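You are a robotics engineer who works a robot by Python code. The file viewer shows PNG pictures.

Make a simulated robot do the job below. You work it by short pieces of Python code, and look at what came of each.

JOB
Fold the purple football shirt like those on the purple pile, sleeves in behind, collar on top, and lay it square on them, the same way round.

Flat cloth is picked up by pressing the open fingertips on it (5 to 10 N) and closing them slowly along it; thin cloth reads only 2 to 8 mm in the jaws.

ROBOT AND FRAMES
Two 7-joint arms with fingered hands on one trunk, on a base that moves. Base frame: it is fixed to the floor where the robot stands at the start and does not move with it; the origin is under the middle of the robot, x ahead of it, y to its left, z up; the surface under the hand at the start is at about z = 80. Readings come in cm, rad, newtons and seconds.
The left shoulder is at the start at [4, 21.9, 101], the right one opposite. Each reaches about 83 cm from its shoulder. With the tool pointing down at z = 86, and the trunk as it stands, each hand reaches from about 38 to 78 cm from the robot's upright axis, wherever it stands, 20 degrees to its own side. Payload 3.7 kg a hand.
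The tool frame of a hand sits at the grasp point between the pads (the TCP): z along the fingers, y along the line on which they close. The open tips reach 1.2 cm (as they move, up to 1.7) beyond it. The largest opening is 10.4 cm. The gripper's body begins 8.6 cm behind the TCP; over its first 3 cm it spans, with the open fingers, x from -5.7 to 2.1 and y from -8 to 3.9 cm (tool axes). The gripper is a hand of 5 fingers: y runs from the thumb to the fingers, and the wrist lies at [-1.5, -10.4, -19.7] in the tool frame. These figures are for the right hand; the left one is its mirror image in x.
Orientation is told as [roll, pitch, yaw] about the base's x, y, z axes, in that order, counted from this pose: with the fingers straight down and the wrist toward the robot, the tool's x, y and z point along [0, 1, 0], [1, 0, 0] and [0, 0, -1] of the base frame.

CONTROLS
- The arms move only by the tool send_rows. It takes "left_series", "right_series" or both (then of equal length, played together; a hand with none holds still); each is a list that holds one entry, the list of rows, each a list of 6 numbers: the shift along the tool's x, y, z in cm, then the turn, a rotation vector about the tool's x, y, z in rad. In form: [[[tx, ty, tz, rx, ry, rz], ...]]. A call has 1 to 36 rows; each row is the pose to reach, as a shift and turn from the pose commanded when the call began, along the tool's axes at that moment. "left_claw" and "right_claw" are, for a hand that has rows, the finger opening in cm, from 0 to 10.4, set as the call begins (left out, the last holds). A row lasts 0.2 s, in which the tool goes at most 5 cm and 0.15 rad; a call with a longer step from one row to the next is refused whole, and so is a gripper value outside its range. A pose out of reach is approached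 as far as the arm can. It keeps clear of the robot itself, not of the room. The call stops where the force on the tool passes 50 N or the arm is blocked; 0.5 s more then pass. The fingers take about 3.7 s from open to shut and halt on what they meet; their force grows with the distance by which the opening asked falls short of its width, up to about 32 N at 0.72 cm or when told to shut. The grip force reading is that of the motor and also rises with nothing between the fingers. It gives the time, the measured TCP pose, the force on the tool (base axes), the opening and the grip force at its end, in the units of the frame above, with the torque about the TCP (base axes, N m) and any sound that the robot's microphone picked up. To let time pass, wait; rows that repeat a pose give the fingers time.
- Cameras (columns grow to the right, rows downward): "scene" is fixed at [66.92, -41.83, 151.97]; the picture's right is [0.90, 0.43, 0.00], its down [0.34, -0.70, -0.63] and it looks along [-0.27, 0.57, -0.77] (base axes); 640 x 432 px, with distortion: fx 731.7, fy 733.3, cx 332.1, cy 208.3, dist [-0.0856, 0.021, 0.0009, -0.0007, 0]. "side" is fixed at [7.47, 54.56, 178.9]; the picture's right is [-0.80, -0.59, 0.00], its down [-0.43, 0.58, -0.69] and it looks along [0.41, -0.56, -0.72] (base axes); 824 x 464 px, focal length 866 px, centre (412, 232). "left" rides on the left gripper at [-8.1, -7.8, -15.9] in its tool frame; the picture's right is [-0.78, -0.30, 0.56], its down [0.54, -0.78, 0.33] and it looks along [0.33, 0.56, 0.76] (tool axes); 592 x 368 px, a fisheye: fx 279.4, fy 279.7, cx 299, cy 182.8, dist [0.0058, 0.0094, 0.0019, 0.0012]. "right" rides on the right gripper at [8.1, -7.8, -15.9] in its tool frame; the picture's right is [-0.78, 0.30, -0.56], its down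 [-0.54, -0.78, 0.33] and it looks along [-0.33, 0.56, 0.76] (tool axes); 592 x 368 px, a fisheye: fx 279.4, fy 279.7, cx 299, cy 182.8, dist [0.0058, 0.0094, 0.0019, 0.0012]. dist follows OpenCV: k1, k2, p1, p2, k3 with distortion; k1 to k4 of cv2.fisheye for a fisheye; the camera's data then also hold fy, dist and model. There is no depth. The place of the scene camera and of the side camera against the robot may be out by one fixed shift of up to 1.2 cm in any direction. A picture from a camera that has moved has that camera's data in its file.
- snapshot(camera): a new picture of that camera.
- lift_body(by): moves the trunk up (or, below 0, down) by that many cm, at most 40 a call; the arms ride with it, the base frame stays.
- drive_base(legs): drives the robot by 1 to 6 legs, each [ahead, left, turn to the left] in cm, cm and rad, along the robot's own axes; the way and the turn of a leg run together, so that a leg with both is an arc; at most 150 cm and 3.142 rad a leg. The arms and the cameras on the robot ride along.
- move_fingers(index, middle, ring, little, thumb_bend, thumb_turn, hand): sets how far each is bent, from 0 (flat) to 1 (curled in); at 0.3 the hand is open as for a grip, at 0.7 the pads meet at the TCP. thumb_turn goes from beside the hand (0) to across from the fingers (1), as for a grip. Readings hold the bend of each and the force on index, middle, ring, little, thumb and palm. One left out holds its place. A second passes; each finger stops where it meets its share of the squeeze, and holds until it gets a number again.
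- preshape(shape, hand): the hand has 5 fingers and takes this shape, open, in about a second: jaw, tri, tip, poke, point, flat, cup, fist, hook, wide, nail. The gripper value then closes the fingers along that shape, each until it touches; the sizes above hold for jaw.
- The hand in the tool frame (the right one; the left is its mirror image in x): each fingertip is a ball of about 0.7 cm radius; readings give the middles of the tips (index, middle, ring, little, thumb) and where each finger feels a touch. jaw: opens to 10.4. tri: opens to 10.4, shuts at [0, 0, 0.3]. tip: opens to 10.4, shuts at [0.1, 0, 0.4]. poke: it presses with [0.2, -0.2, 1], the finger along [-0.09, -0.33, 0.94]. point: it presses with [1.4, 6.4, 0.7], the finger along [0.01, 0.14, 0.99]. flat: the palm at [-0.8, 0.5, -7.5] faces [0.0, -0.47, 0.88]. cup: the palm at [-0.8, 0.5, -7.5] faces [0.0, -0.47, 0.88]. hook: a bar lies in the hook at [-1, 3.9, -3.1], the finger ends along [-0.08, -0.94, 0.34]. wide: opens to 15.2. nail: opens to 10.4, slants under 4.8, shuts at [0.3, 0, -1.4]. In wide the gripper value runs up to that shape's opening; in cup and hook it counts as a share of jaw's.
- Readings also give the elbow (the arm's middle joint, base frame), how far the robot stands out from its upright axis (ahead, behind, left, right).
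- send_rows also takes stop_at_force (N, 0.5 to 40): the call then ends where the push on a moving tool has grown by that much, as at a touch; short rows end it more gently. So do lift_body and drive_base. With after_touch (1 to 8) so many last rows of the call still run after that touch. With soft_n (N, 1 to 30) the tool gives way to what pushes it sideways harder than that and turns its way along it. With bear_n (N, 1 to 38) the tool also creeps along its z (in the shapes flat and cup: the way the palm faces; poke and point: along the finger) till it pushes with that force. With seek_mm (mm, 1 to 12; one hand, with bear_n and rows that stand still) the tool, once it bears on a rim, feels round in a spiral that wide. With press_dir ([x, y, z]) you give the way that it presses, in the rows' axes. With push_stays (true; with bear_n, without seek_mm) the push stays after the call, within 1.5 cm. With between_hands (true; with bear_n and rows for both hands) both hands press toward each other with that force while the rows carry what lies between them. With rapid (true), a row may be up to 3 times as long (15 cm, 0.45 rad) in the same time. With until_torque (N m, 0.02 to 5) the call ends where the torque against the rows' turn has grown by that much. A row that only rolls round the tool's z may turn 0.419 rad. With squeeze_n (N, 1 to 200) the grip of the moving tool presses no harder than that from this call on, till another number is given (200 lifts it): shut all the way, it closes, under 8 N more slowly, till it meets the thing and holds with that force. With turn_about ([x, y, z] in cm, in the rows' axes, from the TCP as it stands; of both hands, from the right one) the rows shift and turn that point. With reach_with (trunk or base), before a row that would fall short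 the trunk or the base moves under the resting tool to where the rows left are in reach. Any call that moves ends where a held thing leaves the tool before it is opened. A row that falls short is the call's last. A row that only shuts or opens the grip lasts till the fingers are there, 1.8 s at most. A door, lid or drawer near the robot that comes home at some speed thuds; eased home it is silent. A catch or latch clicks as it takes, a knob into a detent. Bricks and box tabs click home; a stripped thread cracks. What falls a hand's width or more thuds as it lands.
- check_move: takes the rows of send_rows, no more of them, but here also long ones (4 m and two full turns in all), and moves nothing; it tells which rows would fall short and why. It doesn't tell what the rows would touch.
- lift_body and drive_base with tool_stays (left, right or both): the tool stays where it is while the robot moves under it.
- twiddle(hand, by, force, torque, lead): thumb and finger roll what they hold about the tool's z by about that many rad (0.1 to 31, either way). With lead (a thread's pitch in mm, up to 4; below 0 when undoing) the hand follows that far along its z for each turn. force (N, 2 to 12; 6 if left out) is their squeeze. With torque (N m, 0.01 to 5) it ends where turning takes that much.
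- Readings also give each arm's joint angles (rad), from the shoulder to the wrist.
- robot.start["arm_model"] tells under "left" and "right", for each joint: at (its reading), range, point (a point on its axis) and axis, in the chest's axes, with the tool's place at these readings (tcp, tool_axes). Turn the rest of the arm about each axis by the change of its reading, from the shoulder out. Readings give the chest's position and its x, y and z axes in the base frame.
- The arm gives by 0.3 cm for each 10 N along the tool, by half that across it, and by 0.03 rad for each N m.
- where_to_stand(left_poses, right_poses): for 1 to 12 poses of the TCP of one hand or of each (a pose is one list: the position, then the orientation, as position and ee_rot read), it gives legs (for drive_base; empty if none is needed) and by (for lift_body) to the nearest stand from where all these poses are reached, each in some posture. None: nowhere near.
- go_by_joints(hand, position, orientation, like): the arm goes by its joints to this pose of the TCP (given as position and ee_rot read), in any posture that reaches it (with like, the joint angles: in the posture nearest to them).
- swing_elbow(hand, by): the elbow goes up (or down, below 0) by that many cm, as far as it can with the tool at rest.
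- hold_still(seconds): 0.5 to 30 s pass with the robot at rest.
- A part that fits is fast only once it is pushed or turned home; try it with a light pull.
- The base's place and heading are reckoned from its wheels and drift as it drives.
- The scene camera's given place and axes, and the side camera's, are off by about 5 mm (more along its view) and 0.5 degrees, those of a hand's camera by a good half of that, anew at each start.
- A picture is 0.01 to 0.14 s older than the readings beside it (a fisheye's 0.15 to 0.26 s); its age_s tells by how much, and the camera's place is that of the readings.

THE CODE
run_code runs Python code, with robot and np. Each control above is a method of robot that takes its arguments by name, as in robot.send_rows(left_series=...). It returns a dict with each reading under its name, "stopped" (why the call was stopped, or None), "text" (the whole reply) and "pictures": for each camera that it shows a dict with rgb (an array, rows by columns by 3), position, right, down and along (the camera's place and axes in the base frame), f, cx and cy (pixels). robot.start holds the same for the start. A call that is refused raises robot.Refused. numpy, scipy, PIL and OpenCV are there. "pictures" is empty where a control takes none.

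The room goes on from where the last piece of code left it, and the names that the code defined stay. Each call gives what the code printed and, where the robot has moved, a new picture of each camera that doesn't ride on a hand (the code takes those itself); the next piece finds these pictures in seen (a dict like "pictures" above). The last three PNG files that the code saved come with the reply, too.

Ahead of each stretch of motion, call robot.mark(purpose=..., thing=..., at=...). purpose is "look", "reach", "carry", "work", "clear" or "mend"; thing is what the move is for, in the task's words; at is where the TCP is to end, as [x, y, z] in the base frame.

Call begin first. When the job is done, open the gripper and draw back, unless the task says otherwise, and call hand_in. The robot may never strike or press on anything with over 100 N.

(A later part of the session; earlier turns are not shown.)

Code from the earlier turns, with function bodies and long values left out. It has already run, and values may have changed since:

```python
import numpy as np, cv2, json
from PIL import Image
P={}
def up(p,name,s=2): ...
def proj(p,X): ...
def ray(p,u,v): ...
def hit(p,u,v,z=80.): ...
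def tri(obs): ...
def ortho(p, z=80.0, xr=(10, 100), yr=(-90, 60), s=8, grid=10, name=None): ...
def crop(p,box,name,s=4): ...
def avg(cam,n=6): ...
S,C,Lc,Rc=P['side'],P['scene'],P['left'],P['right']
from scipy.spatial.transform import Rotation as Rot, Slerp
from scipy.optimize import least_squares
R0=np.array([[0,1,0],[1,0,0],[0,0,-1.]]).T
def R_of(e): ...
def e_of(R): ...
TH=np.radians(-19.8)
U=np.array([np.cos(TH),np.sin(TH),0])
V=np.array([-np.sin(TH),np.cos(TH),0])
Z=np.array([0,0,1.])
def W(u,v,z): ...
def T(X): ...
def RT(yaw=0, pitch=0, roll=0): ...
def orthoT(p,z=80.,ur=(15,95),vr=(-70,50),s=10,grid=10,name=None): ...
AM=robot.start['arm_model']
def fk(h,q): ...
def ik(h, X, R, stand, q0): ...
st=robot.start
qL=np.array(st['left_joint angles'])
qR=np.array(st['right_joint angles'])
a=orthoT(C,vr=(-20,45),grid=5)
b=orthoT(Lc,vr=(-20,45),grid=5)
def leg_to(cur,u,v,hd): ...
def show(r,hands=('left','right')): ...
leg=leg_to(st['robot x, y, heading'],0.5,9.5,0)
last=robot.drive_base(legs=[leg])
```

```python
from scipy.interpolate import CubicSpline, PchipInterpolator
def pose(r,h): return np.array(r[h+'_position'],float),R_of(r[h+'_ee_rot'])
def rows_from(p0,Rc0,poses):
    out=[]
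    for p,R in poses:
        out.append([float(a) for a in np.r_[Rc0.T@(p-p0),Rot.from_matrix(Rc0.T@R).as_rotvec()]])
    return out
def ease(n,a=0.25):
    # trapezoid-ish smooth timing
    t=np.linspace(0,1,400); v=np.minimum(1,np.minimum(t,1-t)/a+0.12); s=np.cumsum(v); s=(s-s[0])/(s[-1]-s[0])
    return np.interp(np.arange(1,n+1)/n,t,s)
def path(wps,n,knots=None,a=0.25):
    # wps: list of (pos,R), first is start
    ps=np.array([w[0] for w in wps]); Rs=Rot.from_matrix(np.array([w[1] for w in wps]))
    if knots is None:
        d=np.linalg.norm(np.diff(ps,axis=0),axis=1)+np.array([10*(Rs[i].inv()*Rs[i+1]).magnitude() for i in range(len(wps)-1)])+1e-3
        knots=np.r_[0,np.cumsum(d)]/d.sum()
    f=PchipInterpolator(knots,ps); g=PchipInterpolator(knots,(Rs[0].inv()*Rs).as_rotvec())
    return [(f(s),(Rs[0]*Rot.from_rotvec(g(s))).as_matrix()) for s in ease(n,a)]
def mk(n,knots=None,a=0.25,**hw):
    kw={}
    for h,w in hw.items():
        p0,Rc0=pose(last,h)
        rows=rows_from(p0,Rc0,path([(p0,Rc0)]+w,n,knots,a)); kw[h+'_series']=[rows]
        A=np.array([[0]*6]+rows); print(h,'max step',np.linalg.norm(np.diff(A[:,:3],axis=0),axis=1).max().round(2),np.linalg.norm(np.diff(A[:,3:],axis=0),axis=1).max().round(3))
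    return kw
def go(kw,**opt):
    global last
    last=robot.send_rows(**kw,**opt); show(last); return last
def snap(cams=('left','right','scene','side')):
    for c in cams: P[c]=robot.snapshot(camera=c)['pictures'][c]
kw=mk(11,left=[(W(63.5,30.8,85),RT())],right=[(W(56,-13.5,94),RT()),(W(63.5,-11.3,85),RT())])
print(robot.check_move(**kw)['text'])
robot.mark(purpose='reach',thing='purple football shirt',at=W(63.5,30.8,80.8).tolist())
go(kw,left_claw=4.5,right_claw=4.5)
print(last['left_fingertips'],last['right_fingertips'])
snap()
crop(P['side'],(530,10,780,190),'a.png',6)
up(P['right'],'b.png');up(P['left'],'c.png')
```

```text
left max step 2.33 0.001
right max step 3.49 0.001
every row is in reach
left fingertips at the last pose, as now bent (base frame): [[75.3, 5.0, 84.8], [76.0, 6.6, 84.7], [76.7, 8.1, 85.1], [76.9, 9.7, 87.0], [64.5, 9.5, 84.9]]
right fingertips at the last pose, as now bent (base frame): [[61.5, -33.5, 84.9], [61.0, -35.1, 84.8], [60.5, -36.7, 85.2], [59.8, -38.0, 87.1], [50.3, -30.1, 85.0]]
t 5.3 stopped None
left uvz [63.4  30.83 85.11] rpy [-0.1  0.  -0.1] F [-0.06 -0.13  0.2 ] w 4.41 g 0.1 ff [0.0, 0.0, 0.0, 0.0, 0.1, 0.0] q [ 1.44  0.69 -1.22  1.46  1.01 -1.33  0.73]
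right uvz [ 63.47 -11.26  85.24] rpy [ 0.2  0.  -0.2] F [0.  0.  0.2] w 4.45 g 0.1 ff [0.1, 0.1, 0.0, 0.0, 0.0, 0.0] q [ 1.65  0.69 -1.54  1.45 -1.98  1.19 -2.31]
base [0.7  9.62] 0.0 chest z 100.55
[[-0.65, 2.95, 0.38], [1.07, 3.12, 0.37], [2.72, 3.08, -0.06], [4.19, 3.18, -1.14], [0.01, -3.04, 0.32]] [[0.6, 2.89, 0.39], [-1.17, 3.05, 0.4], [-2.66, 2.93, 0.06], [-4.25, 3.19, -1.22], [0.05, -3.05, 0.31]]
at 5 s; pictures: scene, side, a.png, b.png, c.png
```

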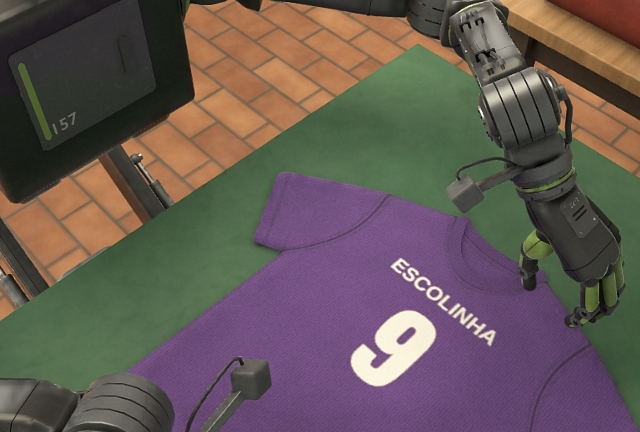

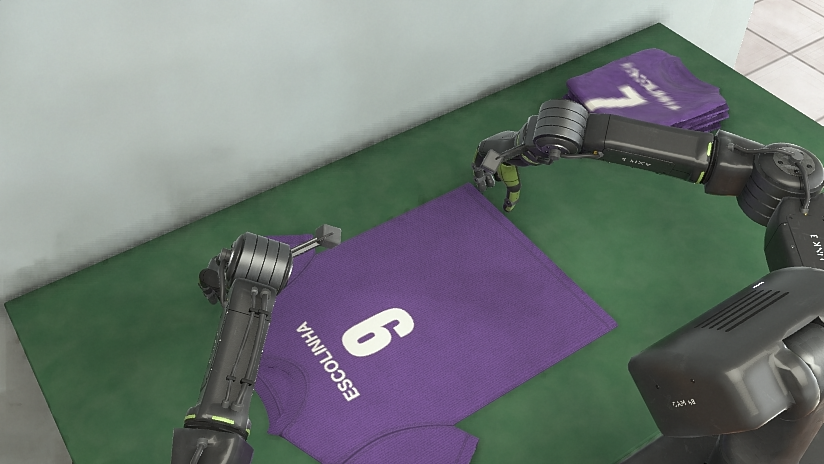

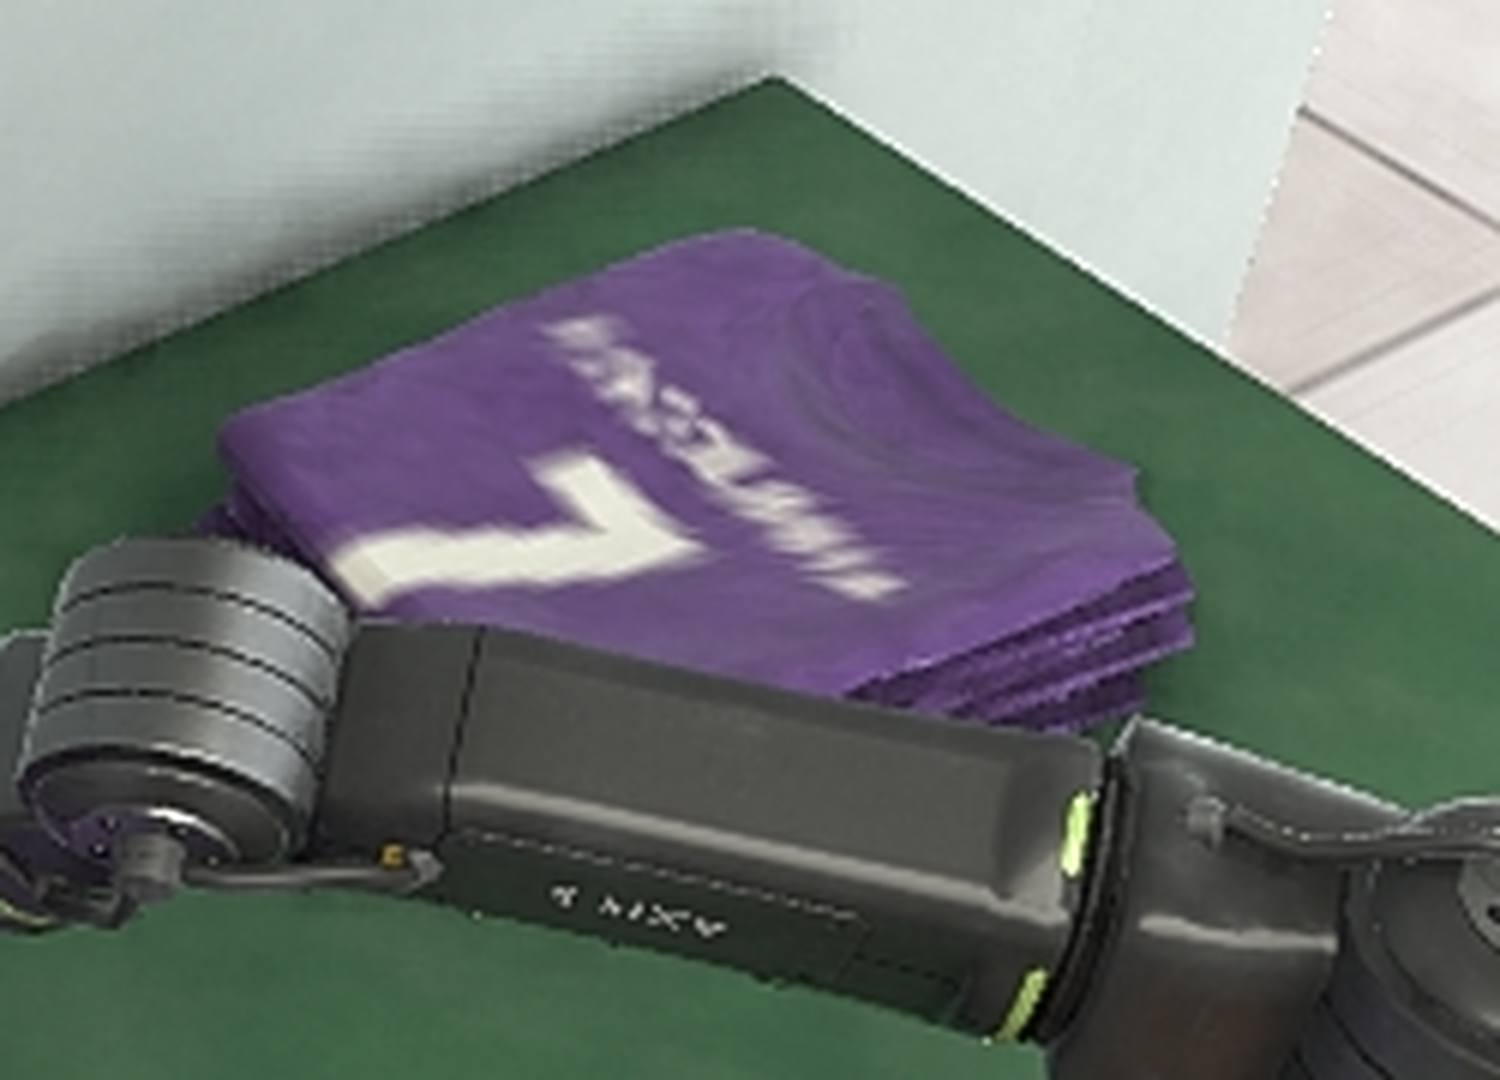

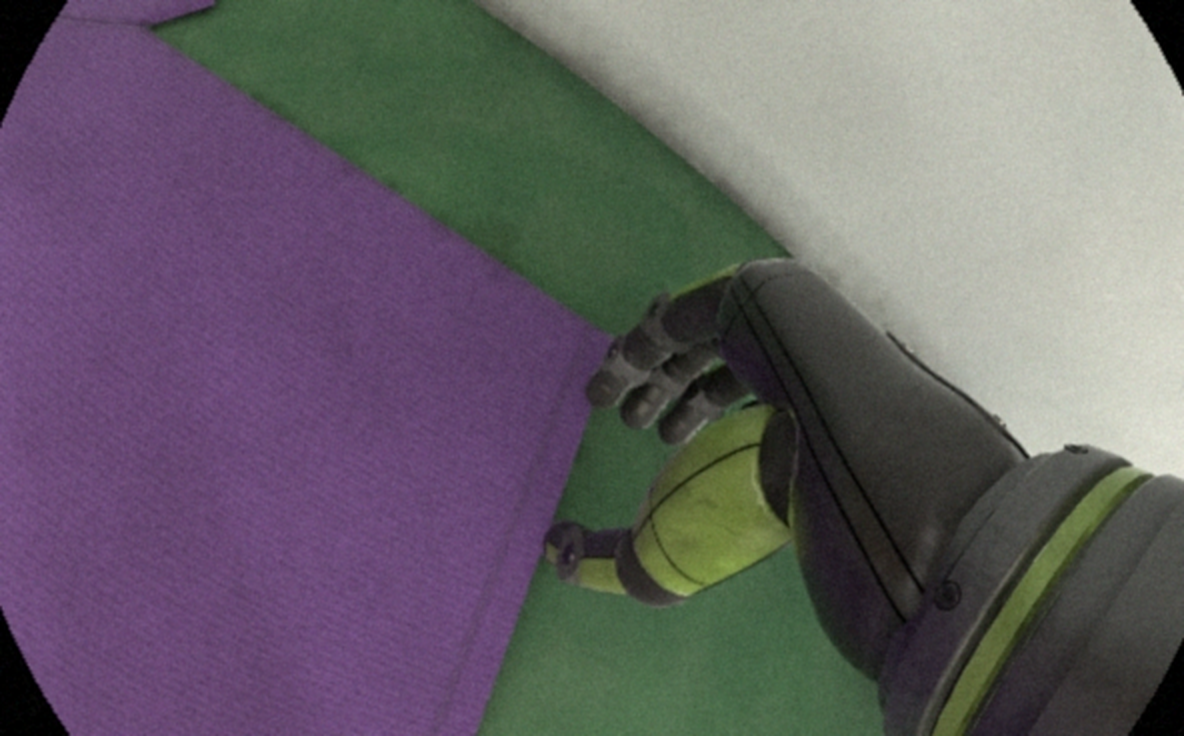

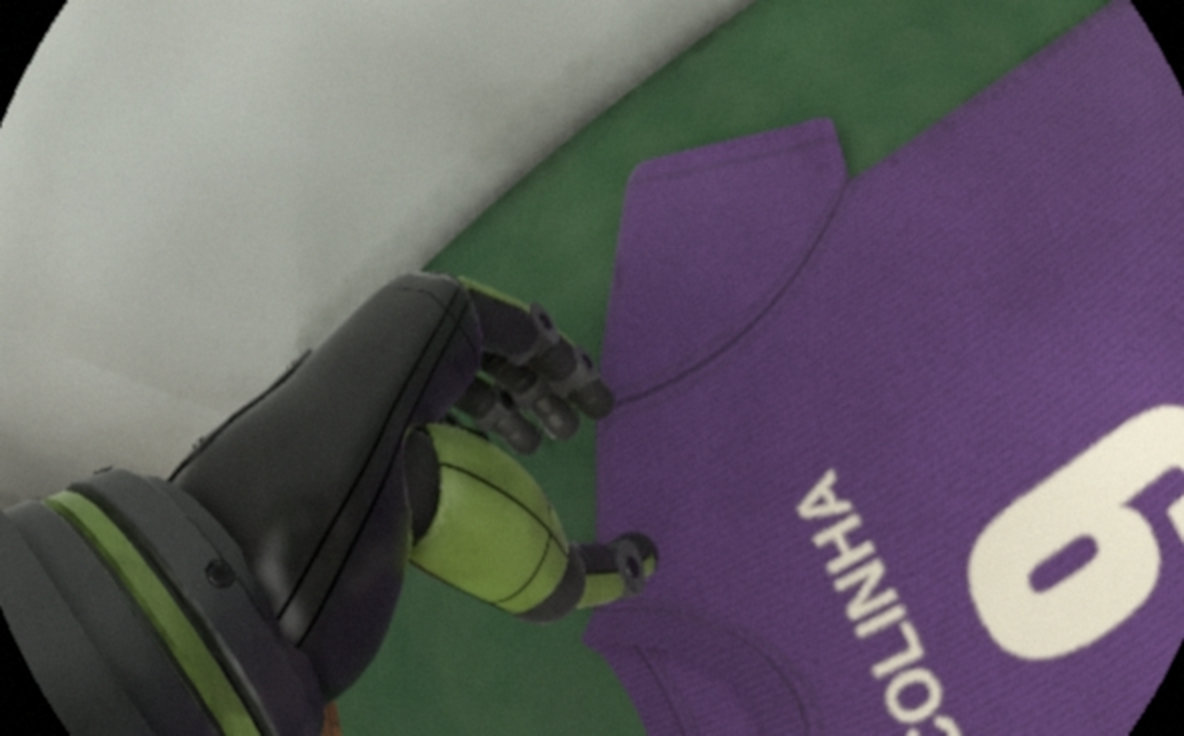

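```python
S2=P['side']
a=orthoT(S2,z=85,ur=(55,88),vr=(-70,-30),s=20,grid=5); b=orthoT(S,z=85,ur=(55,88),vr=(-70,-30),s=20,grid=5)
Image.fromarray(np.hstack([a,b])).save('a.png')
a=orthoT(P['left'],z=80.3,ur=(45,88),vr=(5,42),s=16,grid=5); b=orthoT(P['right'],z=80.3,ur=(45,88),vr=(-20,17),s=16,grid=5)
Image.fromarray(np.hstack([a,b])).save('b.png')
# pile bottom/top corners
f=lambda x,y:(530+x/6-0.5,10+y/6-0.5)
for nm,(x,y),z in [('bot near-left',(560,900),80),('bot far-left',(195,560),80.7),('bot near-right',(1145,710),80)]:
    print(nm,T(hit(S,*f(x,y),z)))
for z in (84,85,86):
    print(z,[T(hit(S,*f(x,y),z))[:2] for x,y in [(615,775),(225,420),(760,230),(1175,555),(895,288),(1138,468),(560,322),(895,595)]])
```

```text
bot near-left [ 62.24 -39.21  80.  ]
bot far-left [ 79.6  -40.23  80.7 ]
bot near-right [ 58.86 -59.77  80.  ]
84 [array([ 62.35, -40.47]), array([ 81.36, -42.39]), array([ 79.61, -63.33]), array([ 60.55, -61.44]), array([ 74.93, -64.57]), array([ 64.13, -63.78]), array([ 79.45, -54.5 ]), array([ 63.8 , -53.11])]
85 [array([ 61.57, -39.48]), array([ 80.38, -41.38]), array([ 78.65, -62.09]), array([ 59.79, -60.22]), array([ 74.02, -63.32]), array([ 63.34, -62.54]), array([ 78.49, -53.36]), array([ 63.01, -51.98])]
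86 [array([ 60.8 , -38.48]), array([ 79.4 , -40.37]), array([ 77.69, -60.86]), array([ 59.03, -59.01]), array([ 73.11, -62.07]), array([ 62.54, -61.3 ]), array([ 77.53, -52.22]), array([ 62.22, -50.86])]
at 5 s; pictures: a.png, b.png
```

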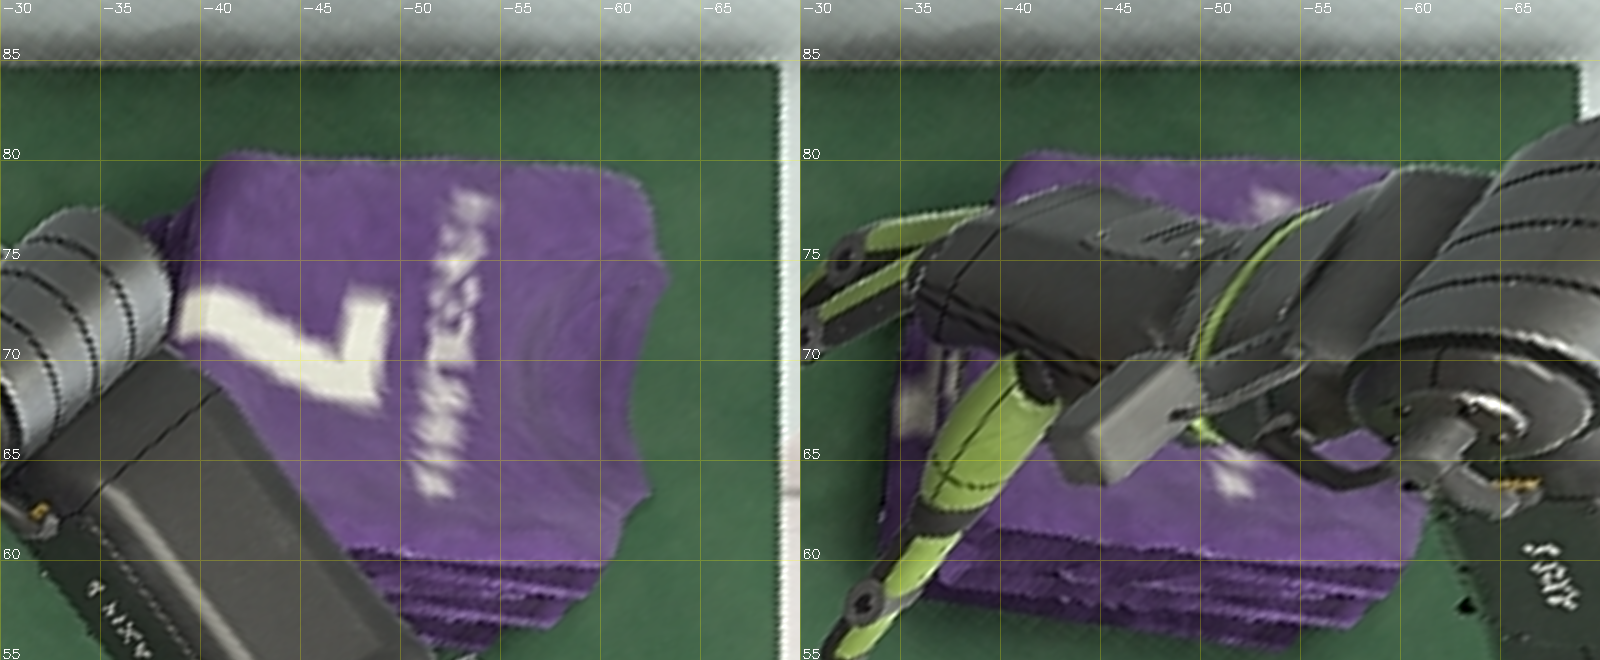

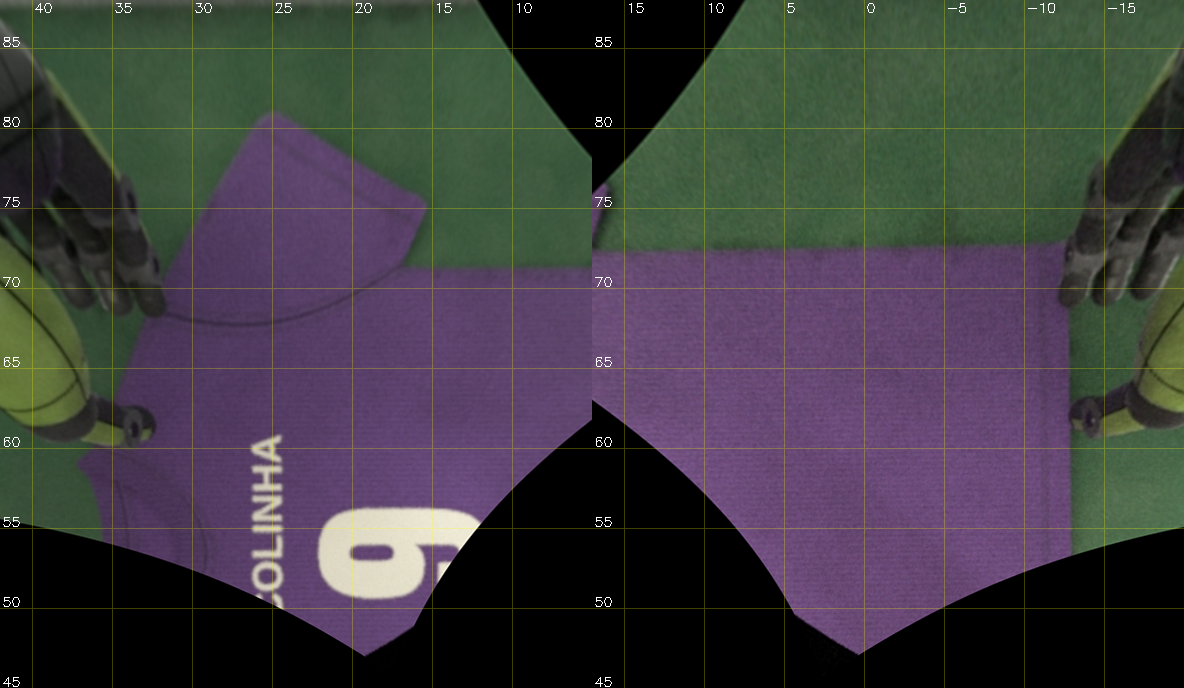

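```python
kw=mk(4,left=[(W(63.0,31.8,82.0),RT())],right=[(W(64.1,-10.5,82.0),RT())])
go(kw)
def still(n,hands=('left','right')): return {h+'_series':[[[0]*6]*n] for h in hands}
go(still(6),bear_n=7)
print(last['text'])
snap()
up(P['right'],'b.png');up(P['left'],'c.png')
```

```text
left max step 1.02 0.001
right max step 1.05 0.002
t 6.6 stopped None
left uvz [62.99 31.78 82.05] rpy [-0.1  0.  -0.1] F [-0.03  0.09  0.1 ] w 4.41 g 0.1 ff [0.1, 0.0, 0.0, 0.0, 0.1, 0.0] q [ 1.37  0.73 -1.23  1.49  0.97 -1.27  0.75]
right uvz [ 64.14 -10.51  81.91] rpy [-0.1 -0.3  0.3] F [-0.03 -0.22  0.  ] w 4.45 g 0.0 ff [0.0, 0.0, 0.0, 0.0, 0.0, 0.0] q [ 1.59  0.67 -1.58  1.42 -2.03  1.12 -2.28]
base [0.7  9.62] 0.0 chest z 100.89
t 8.0 stopped None
left uvz [62.98 31.78 80.9 ] rpy [-0.1 -0.3 -0. ] F [-0.75  0.9   5.8 ] w 4.45 g 0.1 ff [0.1, 0.1, 0.1, 0.0, 0.0, 0.0] q [ 1.35  0.73 -1.23  1.49  0.95 -1.25  0.75]
right uvz [ 64.08 -10.47  81.67] rpy [ 0.  -0.6  0.3] F [-0.31 -0.32  7.  ] w 4.47 g 0.1 ff [0.0, 0.0, 0.0, 0.0, 0.0, 0.0] q [ 1.59  0.67 -1.58  1.42 -2.04  1.11 -2.28]
base [0.69 9.61] 0.0 chest z 100.89
clock: 8.0
left_position: [70.02, 8.57, 80.9]
left_ee_rot: [-0.002, -0.005, -0.346]
left_contact_force: [-0.4, 1.1, 5.8]
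left_mean force: [-0.21, 0.3, 1.54]
left_torque: [0.03, 0.01, 0.0]
left_width: 4.45
left_grip_force: 0.1
left_shape: jaw
left_bend: [0.53, 0.53, 0.52, 0.53, 0.53, 1.0]
left_finger forces: [0.1, 0.1, 0.1, 0.0, 0.0, 0.0]
left_fingertips: [[-0.65, 2.95, 0.38], [1.07, 3.12, 0.37], [2.72, 3.08, -0.06], [4.19, 3.18, -1.14], [0.01, -3.04, 0.32]]
left_joint angles: [1.349, 0.726, -1.234, 1.485, 0.955, -1.248, 0.754]
left_elbow: [44.79, 37.91, 96.11]
right_position: [56.74, -31.56, 81.67]
right_ee_rot: [0.0, -0.011, -0.34]
right_contact_force: [-0.4, -0.2, 7.0]
right_mean force: [-0.24, -0.16, 4.85]
right_torque: [-0.04, -0.02, 0.01]
right_width: 4.47
right_grip_force: 0.1
right_shape: jaw
right_bend: [0.53, 0.53, 0.53, 0.53, 0.53, 1.0]
right_finger forces: [0.0, 0.0, 0.0, 0.0, 0.0, 0.0]
right_fingertips: [[0.6, 2.89, 0.39], [-1.11, 2.98, 0.43], [-2.66, 2.93, 0.06], [-4.25, 3.19, -1.22], [0.05, -3.05, 0.31]]
right_joint angles: [1.587, 0.665, -1.581, 1.424, -2.042, 1.107, -2.278]
right_elbow: [18.5, -39.2, 101.31]
left joints allow a turn about the tool's z of: [1.571, -1.745]
right joints allow a turn about the tool's z of: [1.745, -0.349]
trunk travel left (down, up): [-24.7, 22.5]
robot x, y, heading: [3.91, 8.81, -0.345]
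stands out: [70.0, 42.0, 49.0, 47.0]
chest position: [3.86, 8.66, 100.89]
chest axes: [[0.9394, -0.3428, -0.0006], [0.3428, 0.9394, -0.0002], [0.0006, 0.0, 1.0]]
at 8 s; pictures: scene, side, b.png, c.png
```

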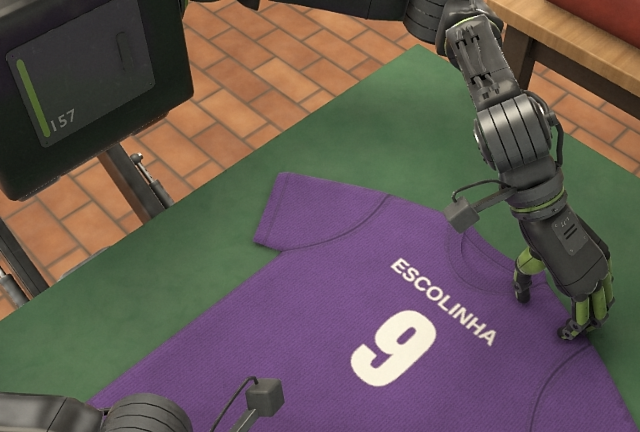

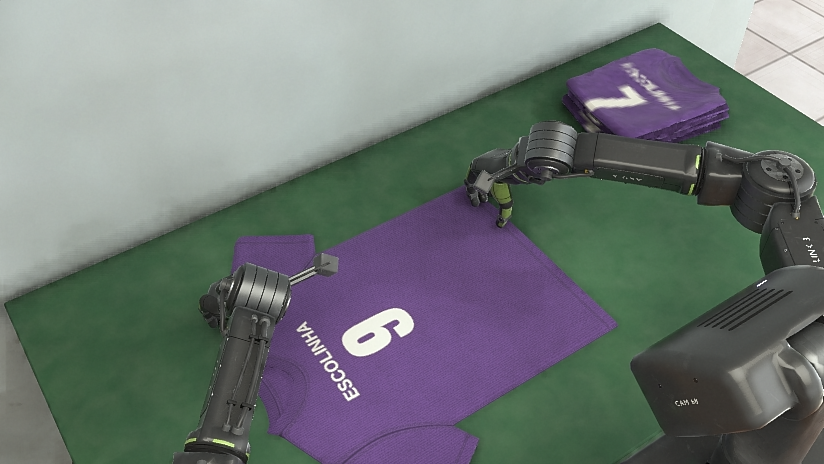

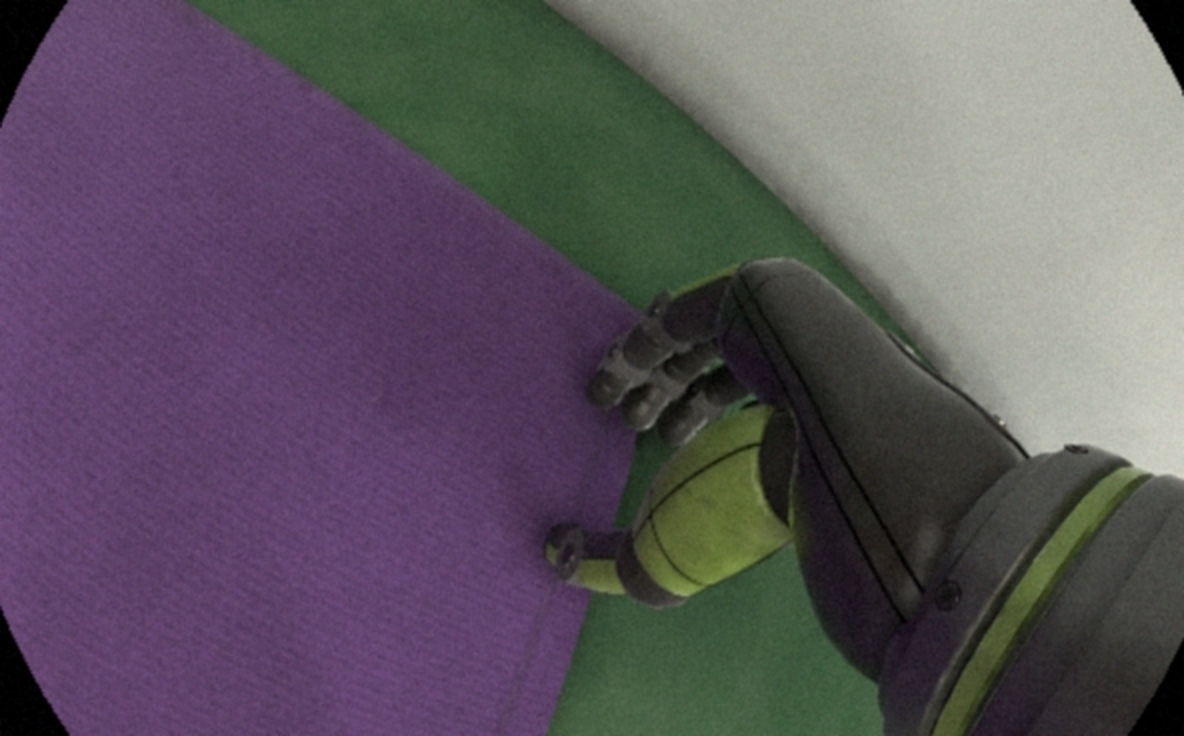

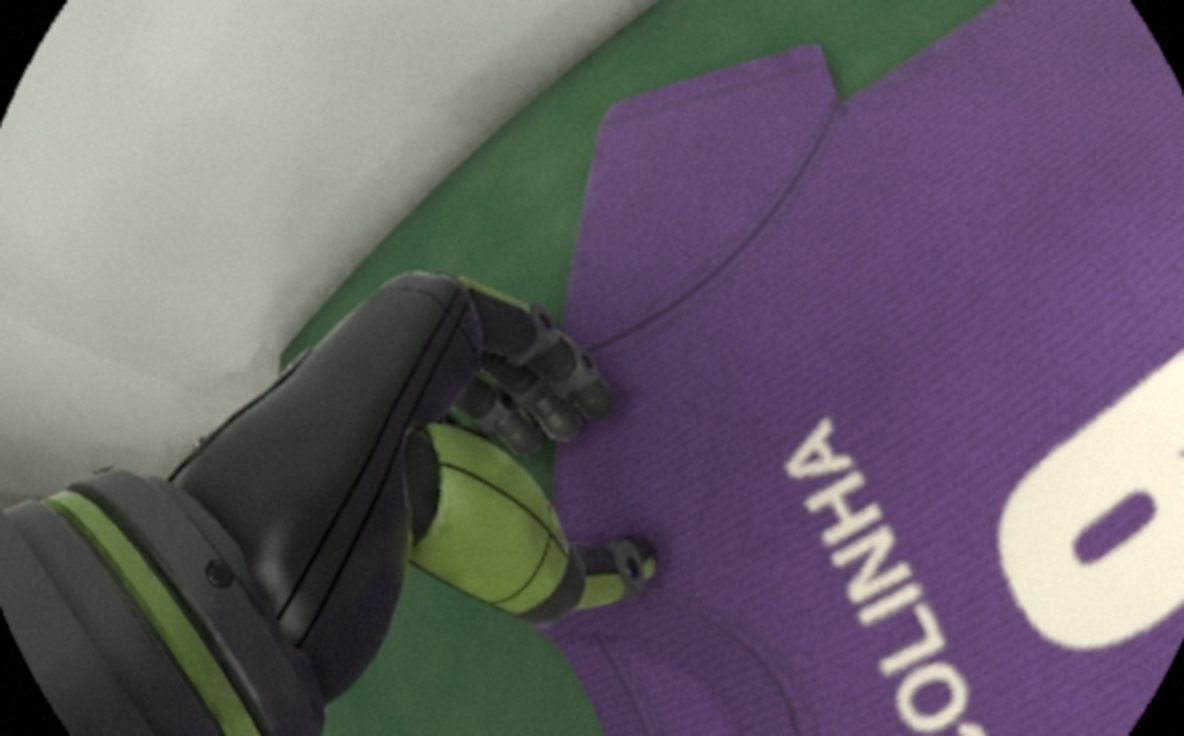

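```python
robot.mark(purpose='work',thing='purple football shirt',at=W(63.0,31.8,80.9).tolist())
go(still(10),bear_n=7,left_claw=0,right_claw=0)
print(last['left_fingertips'],last['right_fingertips'])
snap()
up(P['right'],'b.png');up(P['left'],'c.png')
```

```text
t 12.6 stopped None
left uvz [62.97 31.74 80.94] rpy [-0.2 -0.2 -0.1] F [-1.19 -0.53  6.2 ] w 0.0 g 32.5 ff [0.0, 0.0, 0.0, 0.1, 0.0, 0.0] q [ 1.35  0.73 -1.23  1.48  0.96 -1.25  0.75]
right uvz [ 64.08 -10.43  81.71] rpy [ 0.  -0.5  0.3] F [-1.85  0.72  7.7 ] w 0.0 g 31.8 ff [0.0, 0.0, 0.0, 0.0, 0.0, 0.0] q [ 1.59  0.66 -1.58  1.42 -2.04  1.11 -2.28]
base [0.69 9.61] 0.0 chest z 100.88
[[-0.68, 0.5, 0.49], [0.86, 0.35, 0.44], [2.72, -0.02, 0.0], [4.34, 0.21, -1.24], [0.01, -1.03, 0.41]] [[0.57, 0.43, 0.39], [-0.94, 0.4, 0.39], [-2.72, 0.02, 0.1], [-4.14, 0.19, -1.24], [-0.02, -1.08, 0.43]]
at 13 s; pictures: scene, side, b.png, c.png
```

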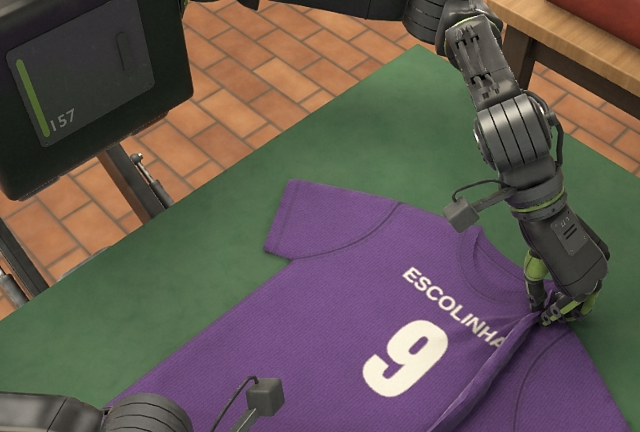

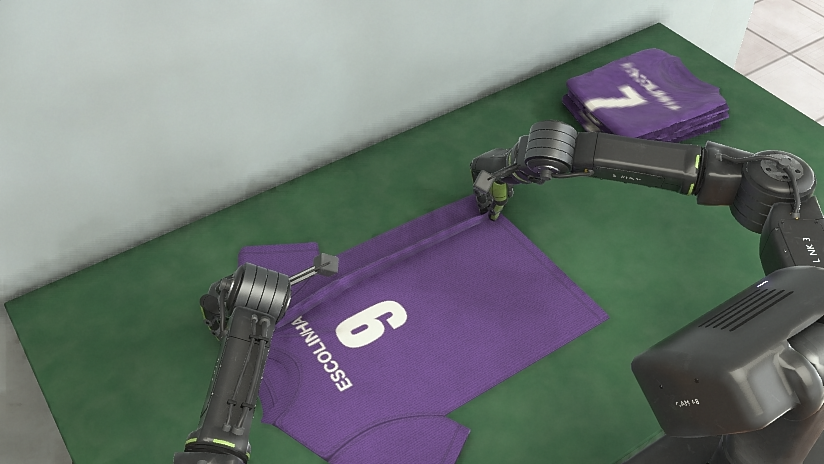

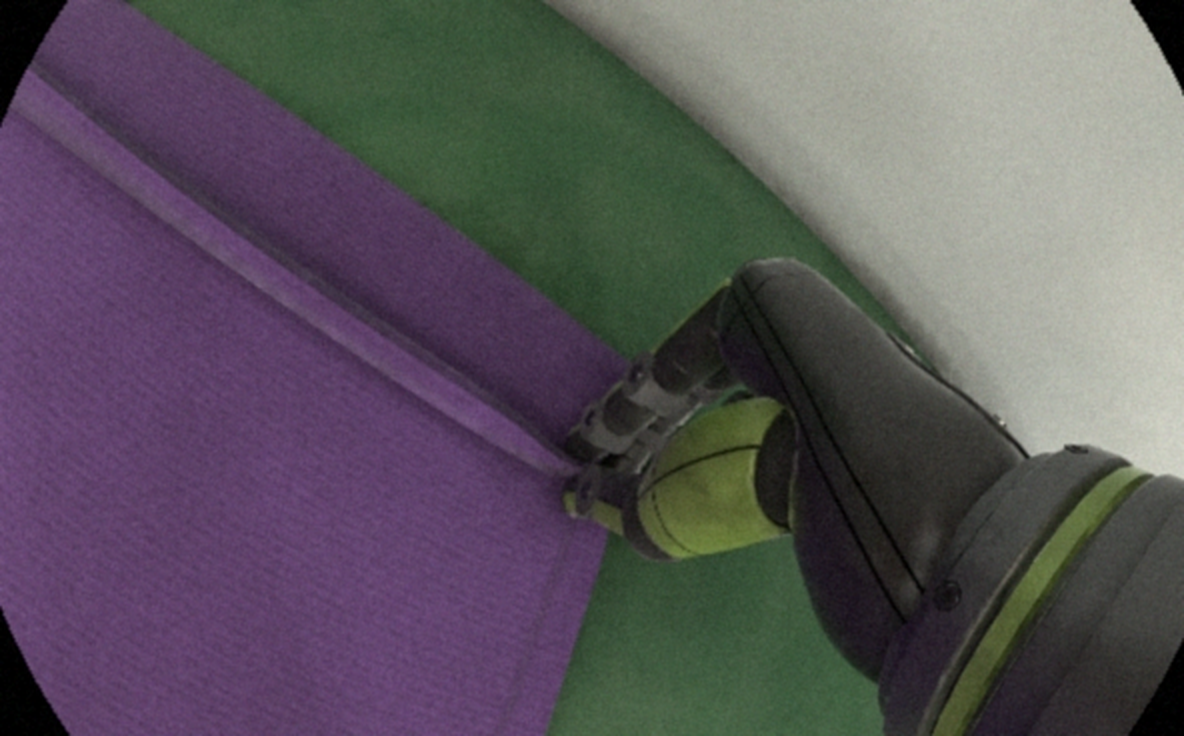

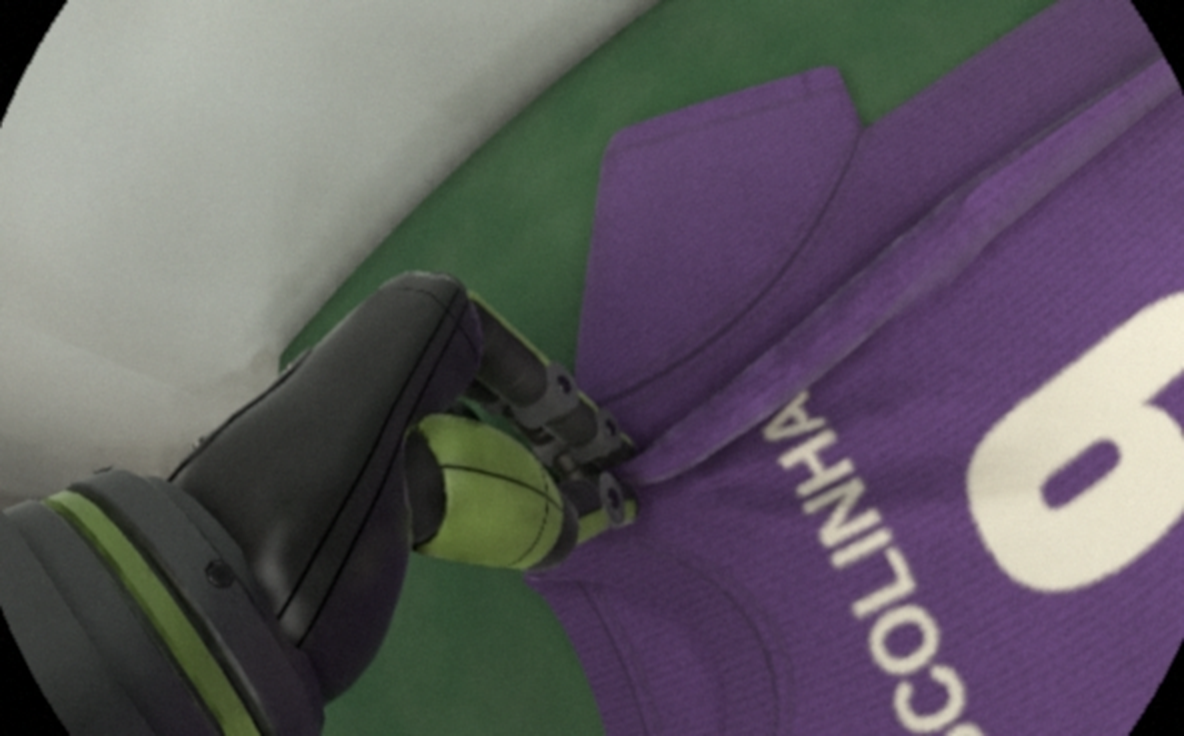

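```python
oL=np.array([-0.55,0,-0.4]); oR=np.array([0.55,0,0.4])   # per-hand reckoning offsets (u,v,z)
def both(wps,vL,vR):
    return dict(left=[(W(u+oL[0],vL,z+oL[2]),RT(0,p)) for u,z,p in wps],right=[(W(u+oR[0],vR,z+oR[2]),RT(0,p)) for u,z,p in wps])
robot.mark(purpose='work',thing='purple football shirt',at=W(77.5,31.8,120).tolist())
kw=mk(8,**both([(63.5,94,-10)],31.75,-10.45))
go(kw)
snap()
up(P['right'],'b.png');up(P['left'],'c.png')
```

```text
left max step 1.96 0.026
right max step 1.97 0.026
t 14.7 stopped None
left uvz [63.03 31.76 93.07] rpy [ 0.2 -9.6  0.3] F [-0.15 -0.16 -0.3 ] w 0.0 g 31.5 ff [0.0, 0.0, 0.1, 0.0, 0.0, 0.1] q [ 1.52  0.76 -1.16  1.59  0.95 -1.36  0.77]
right uvz [ 64.11 -10.48  93.91] rpy [-0.  -9.3  0.1] F [-0.22  0.03 -0.3 ] w 0.0 g 31.7 ff [0.0, 0.0, 0.0, 0.1, 0.0, 0.0] q [ 1.77  0.7  -1.51  1.51 -2.03  1.21 -2.27]
base [0.69 9.61] 0.0 chest z 100.81
at 15 s; pictures: scene, side, b.png, c.png
```

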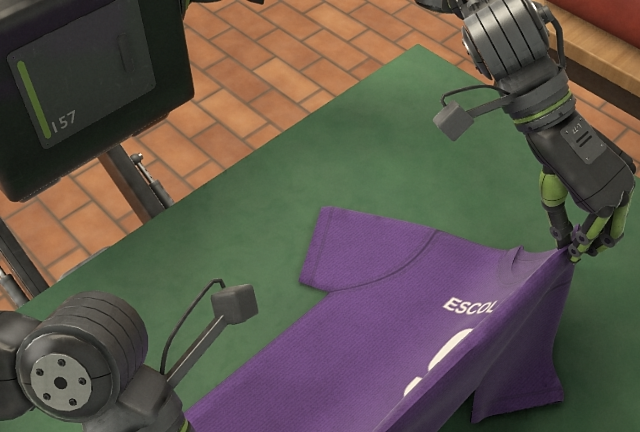

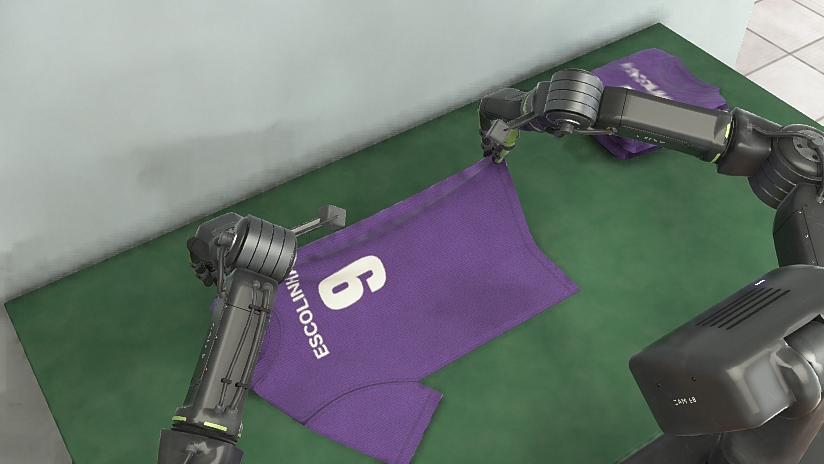

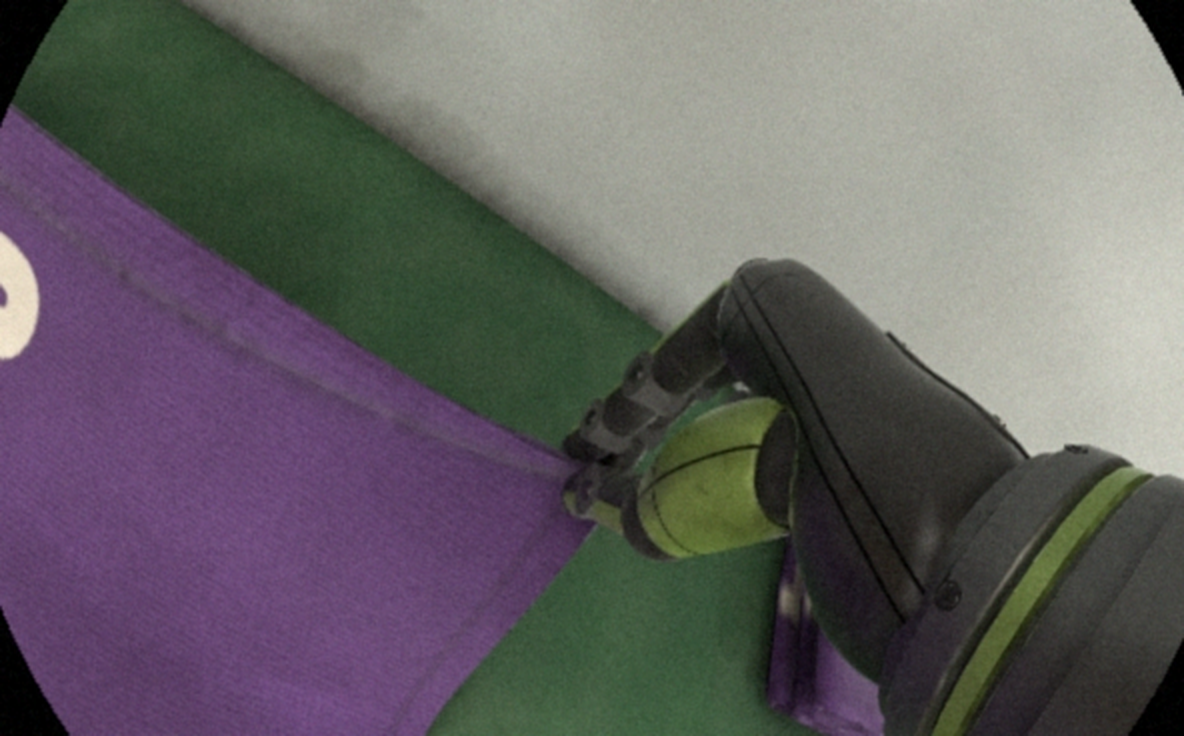

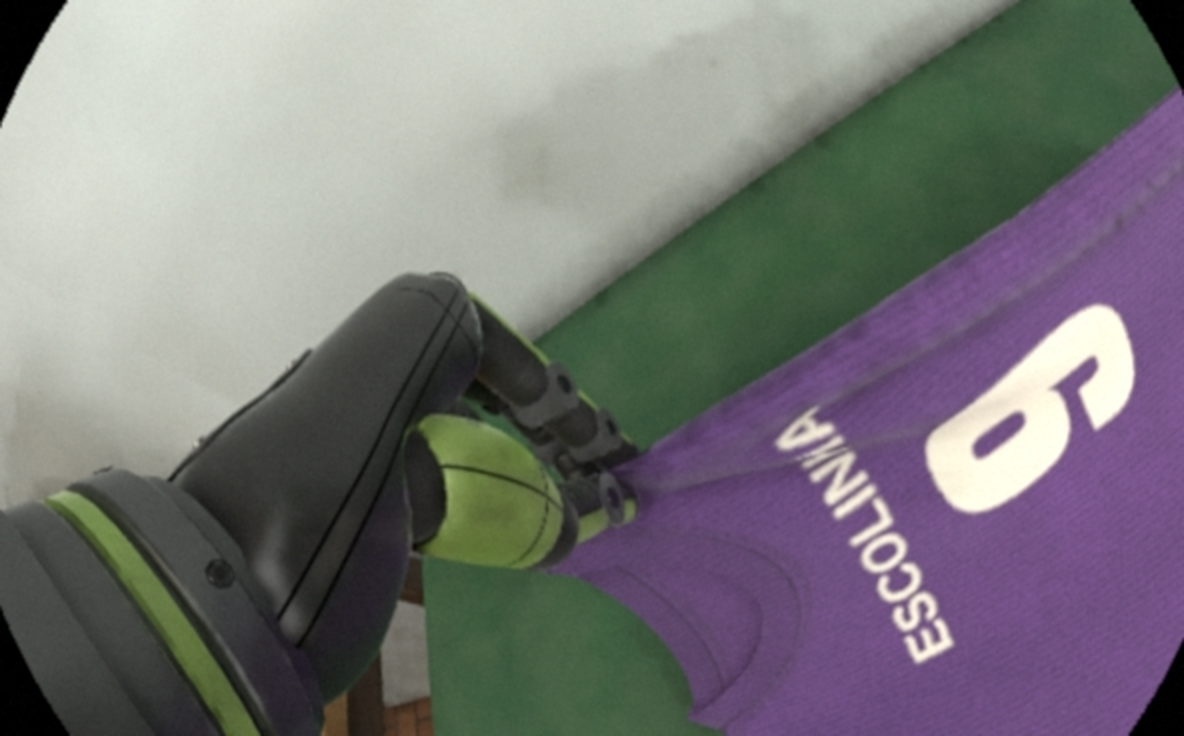

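```python
kw=mk(17,**both([(69,108,-26),(77.5,120.5,-42)],32.0,-10.7))
print(robot.check_move(**kw)['text'])
go(kw)
snap()
up(P['right'],'b.png');up(P['left'],'c.png')
```

```text
left max step 2.25 0.041
right max step 2.25 0.042
every row is in reach
left fingertips at the last pose, as now bent (base frame): [[83.4, 3.2, 120.1], [83.9, 4.7, 120.1], [84.1, 6.6, 120.2], [83.9, 8.3, 121.3], [82.6, 4.2, 119.3]]
right fingertips at the last pose, as now bent (base frame): [[70.4, -36.0, 120.9], [70.1, -37.5, 120.9], [68.8, -38.9, 120.9], [67.6, -40.1, 122.0], [69.2, -36.2, 119.9]]
t 20.0 stopped None
left uvz [ 76.87  31.92 120.24] rpy [ -0.  -42.2   0.1] F [-0.72 -0.37 -0.7 ] w 0.0 g 32.5 ff [0.0, 0.0, 0.0, 0.0, 0.0, 0.1] q [ 1.87  0.38 -1.04  0.81  0.79 -0.93  0.42]
right uvz [ 77.9  -10.59 120.98] rpy [ -0.3 -42.2   0.1] F [-0.3  -0.64 -1.2 ] w 0.0 g 31.6 ff [0.0, 0.1, 0.0, 0.1, 0.1, 0.0] q [ 2.    0.3  -1.38  0.66 -2.12  0.81 -2.65]
base [0.7  9.62] 0.0 chest z 100.74
at 20 s; pictures: scene, side, b.png, c.png
```

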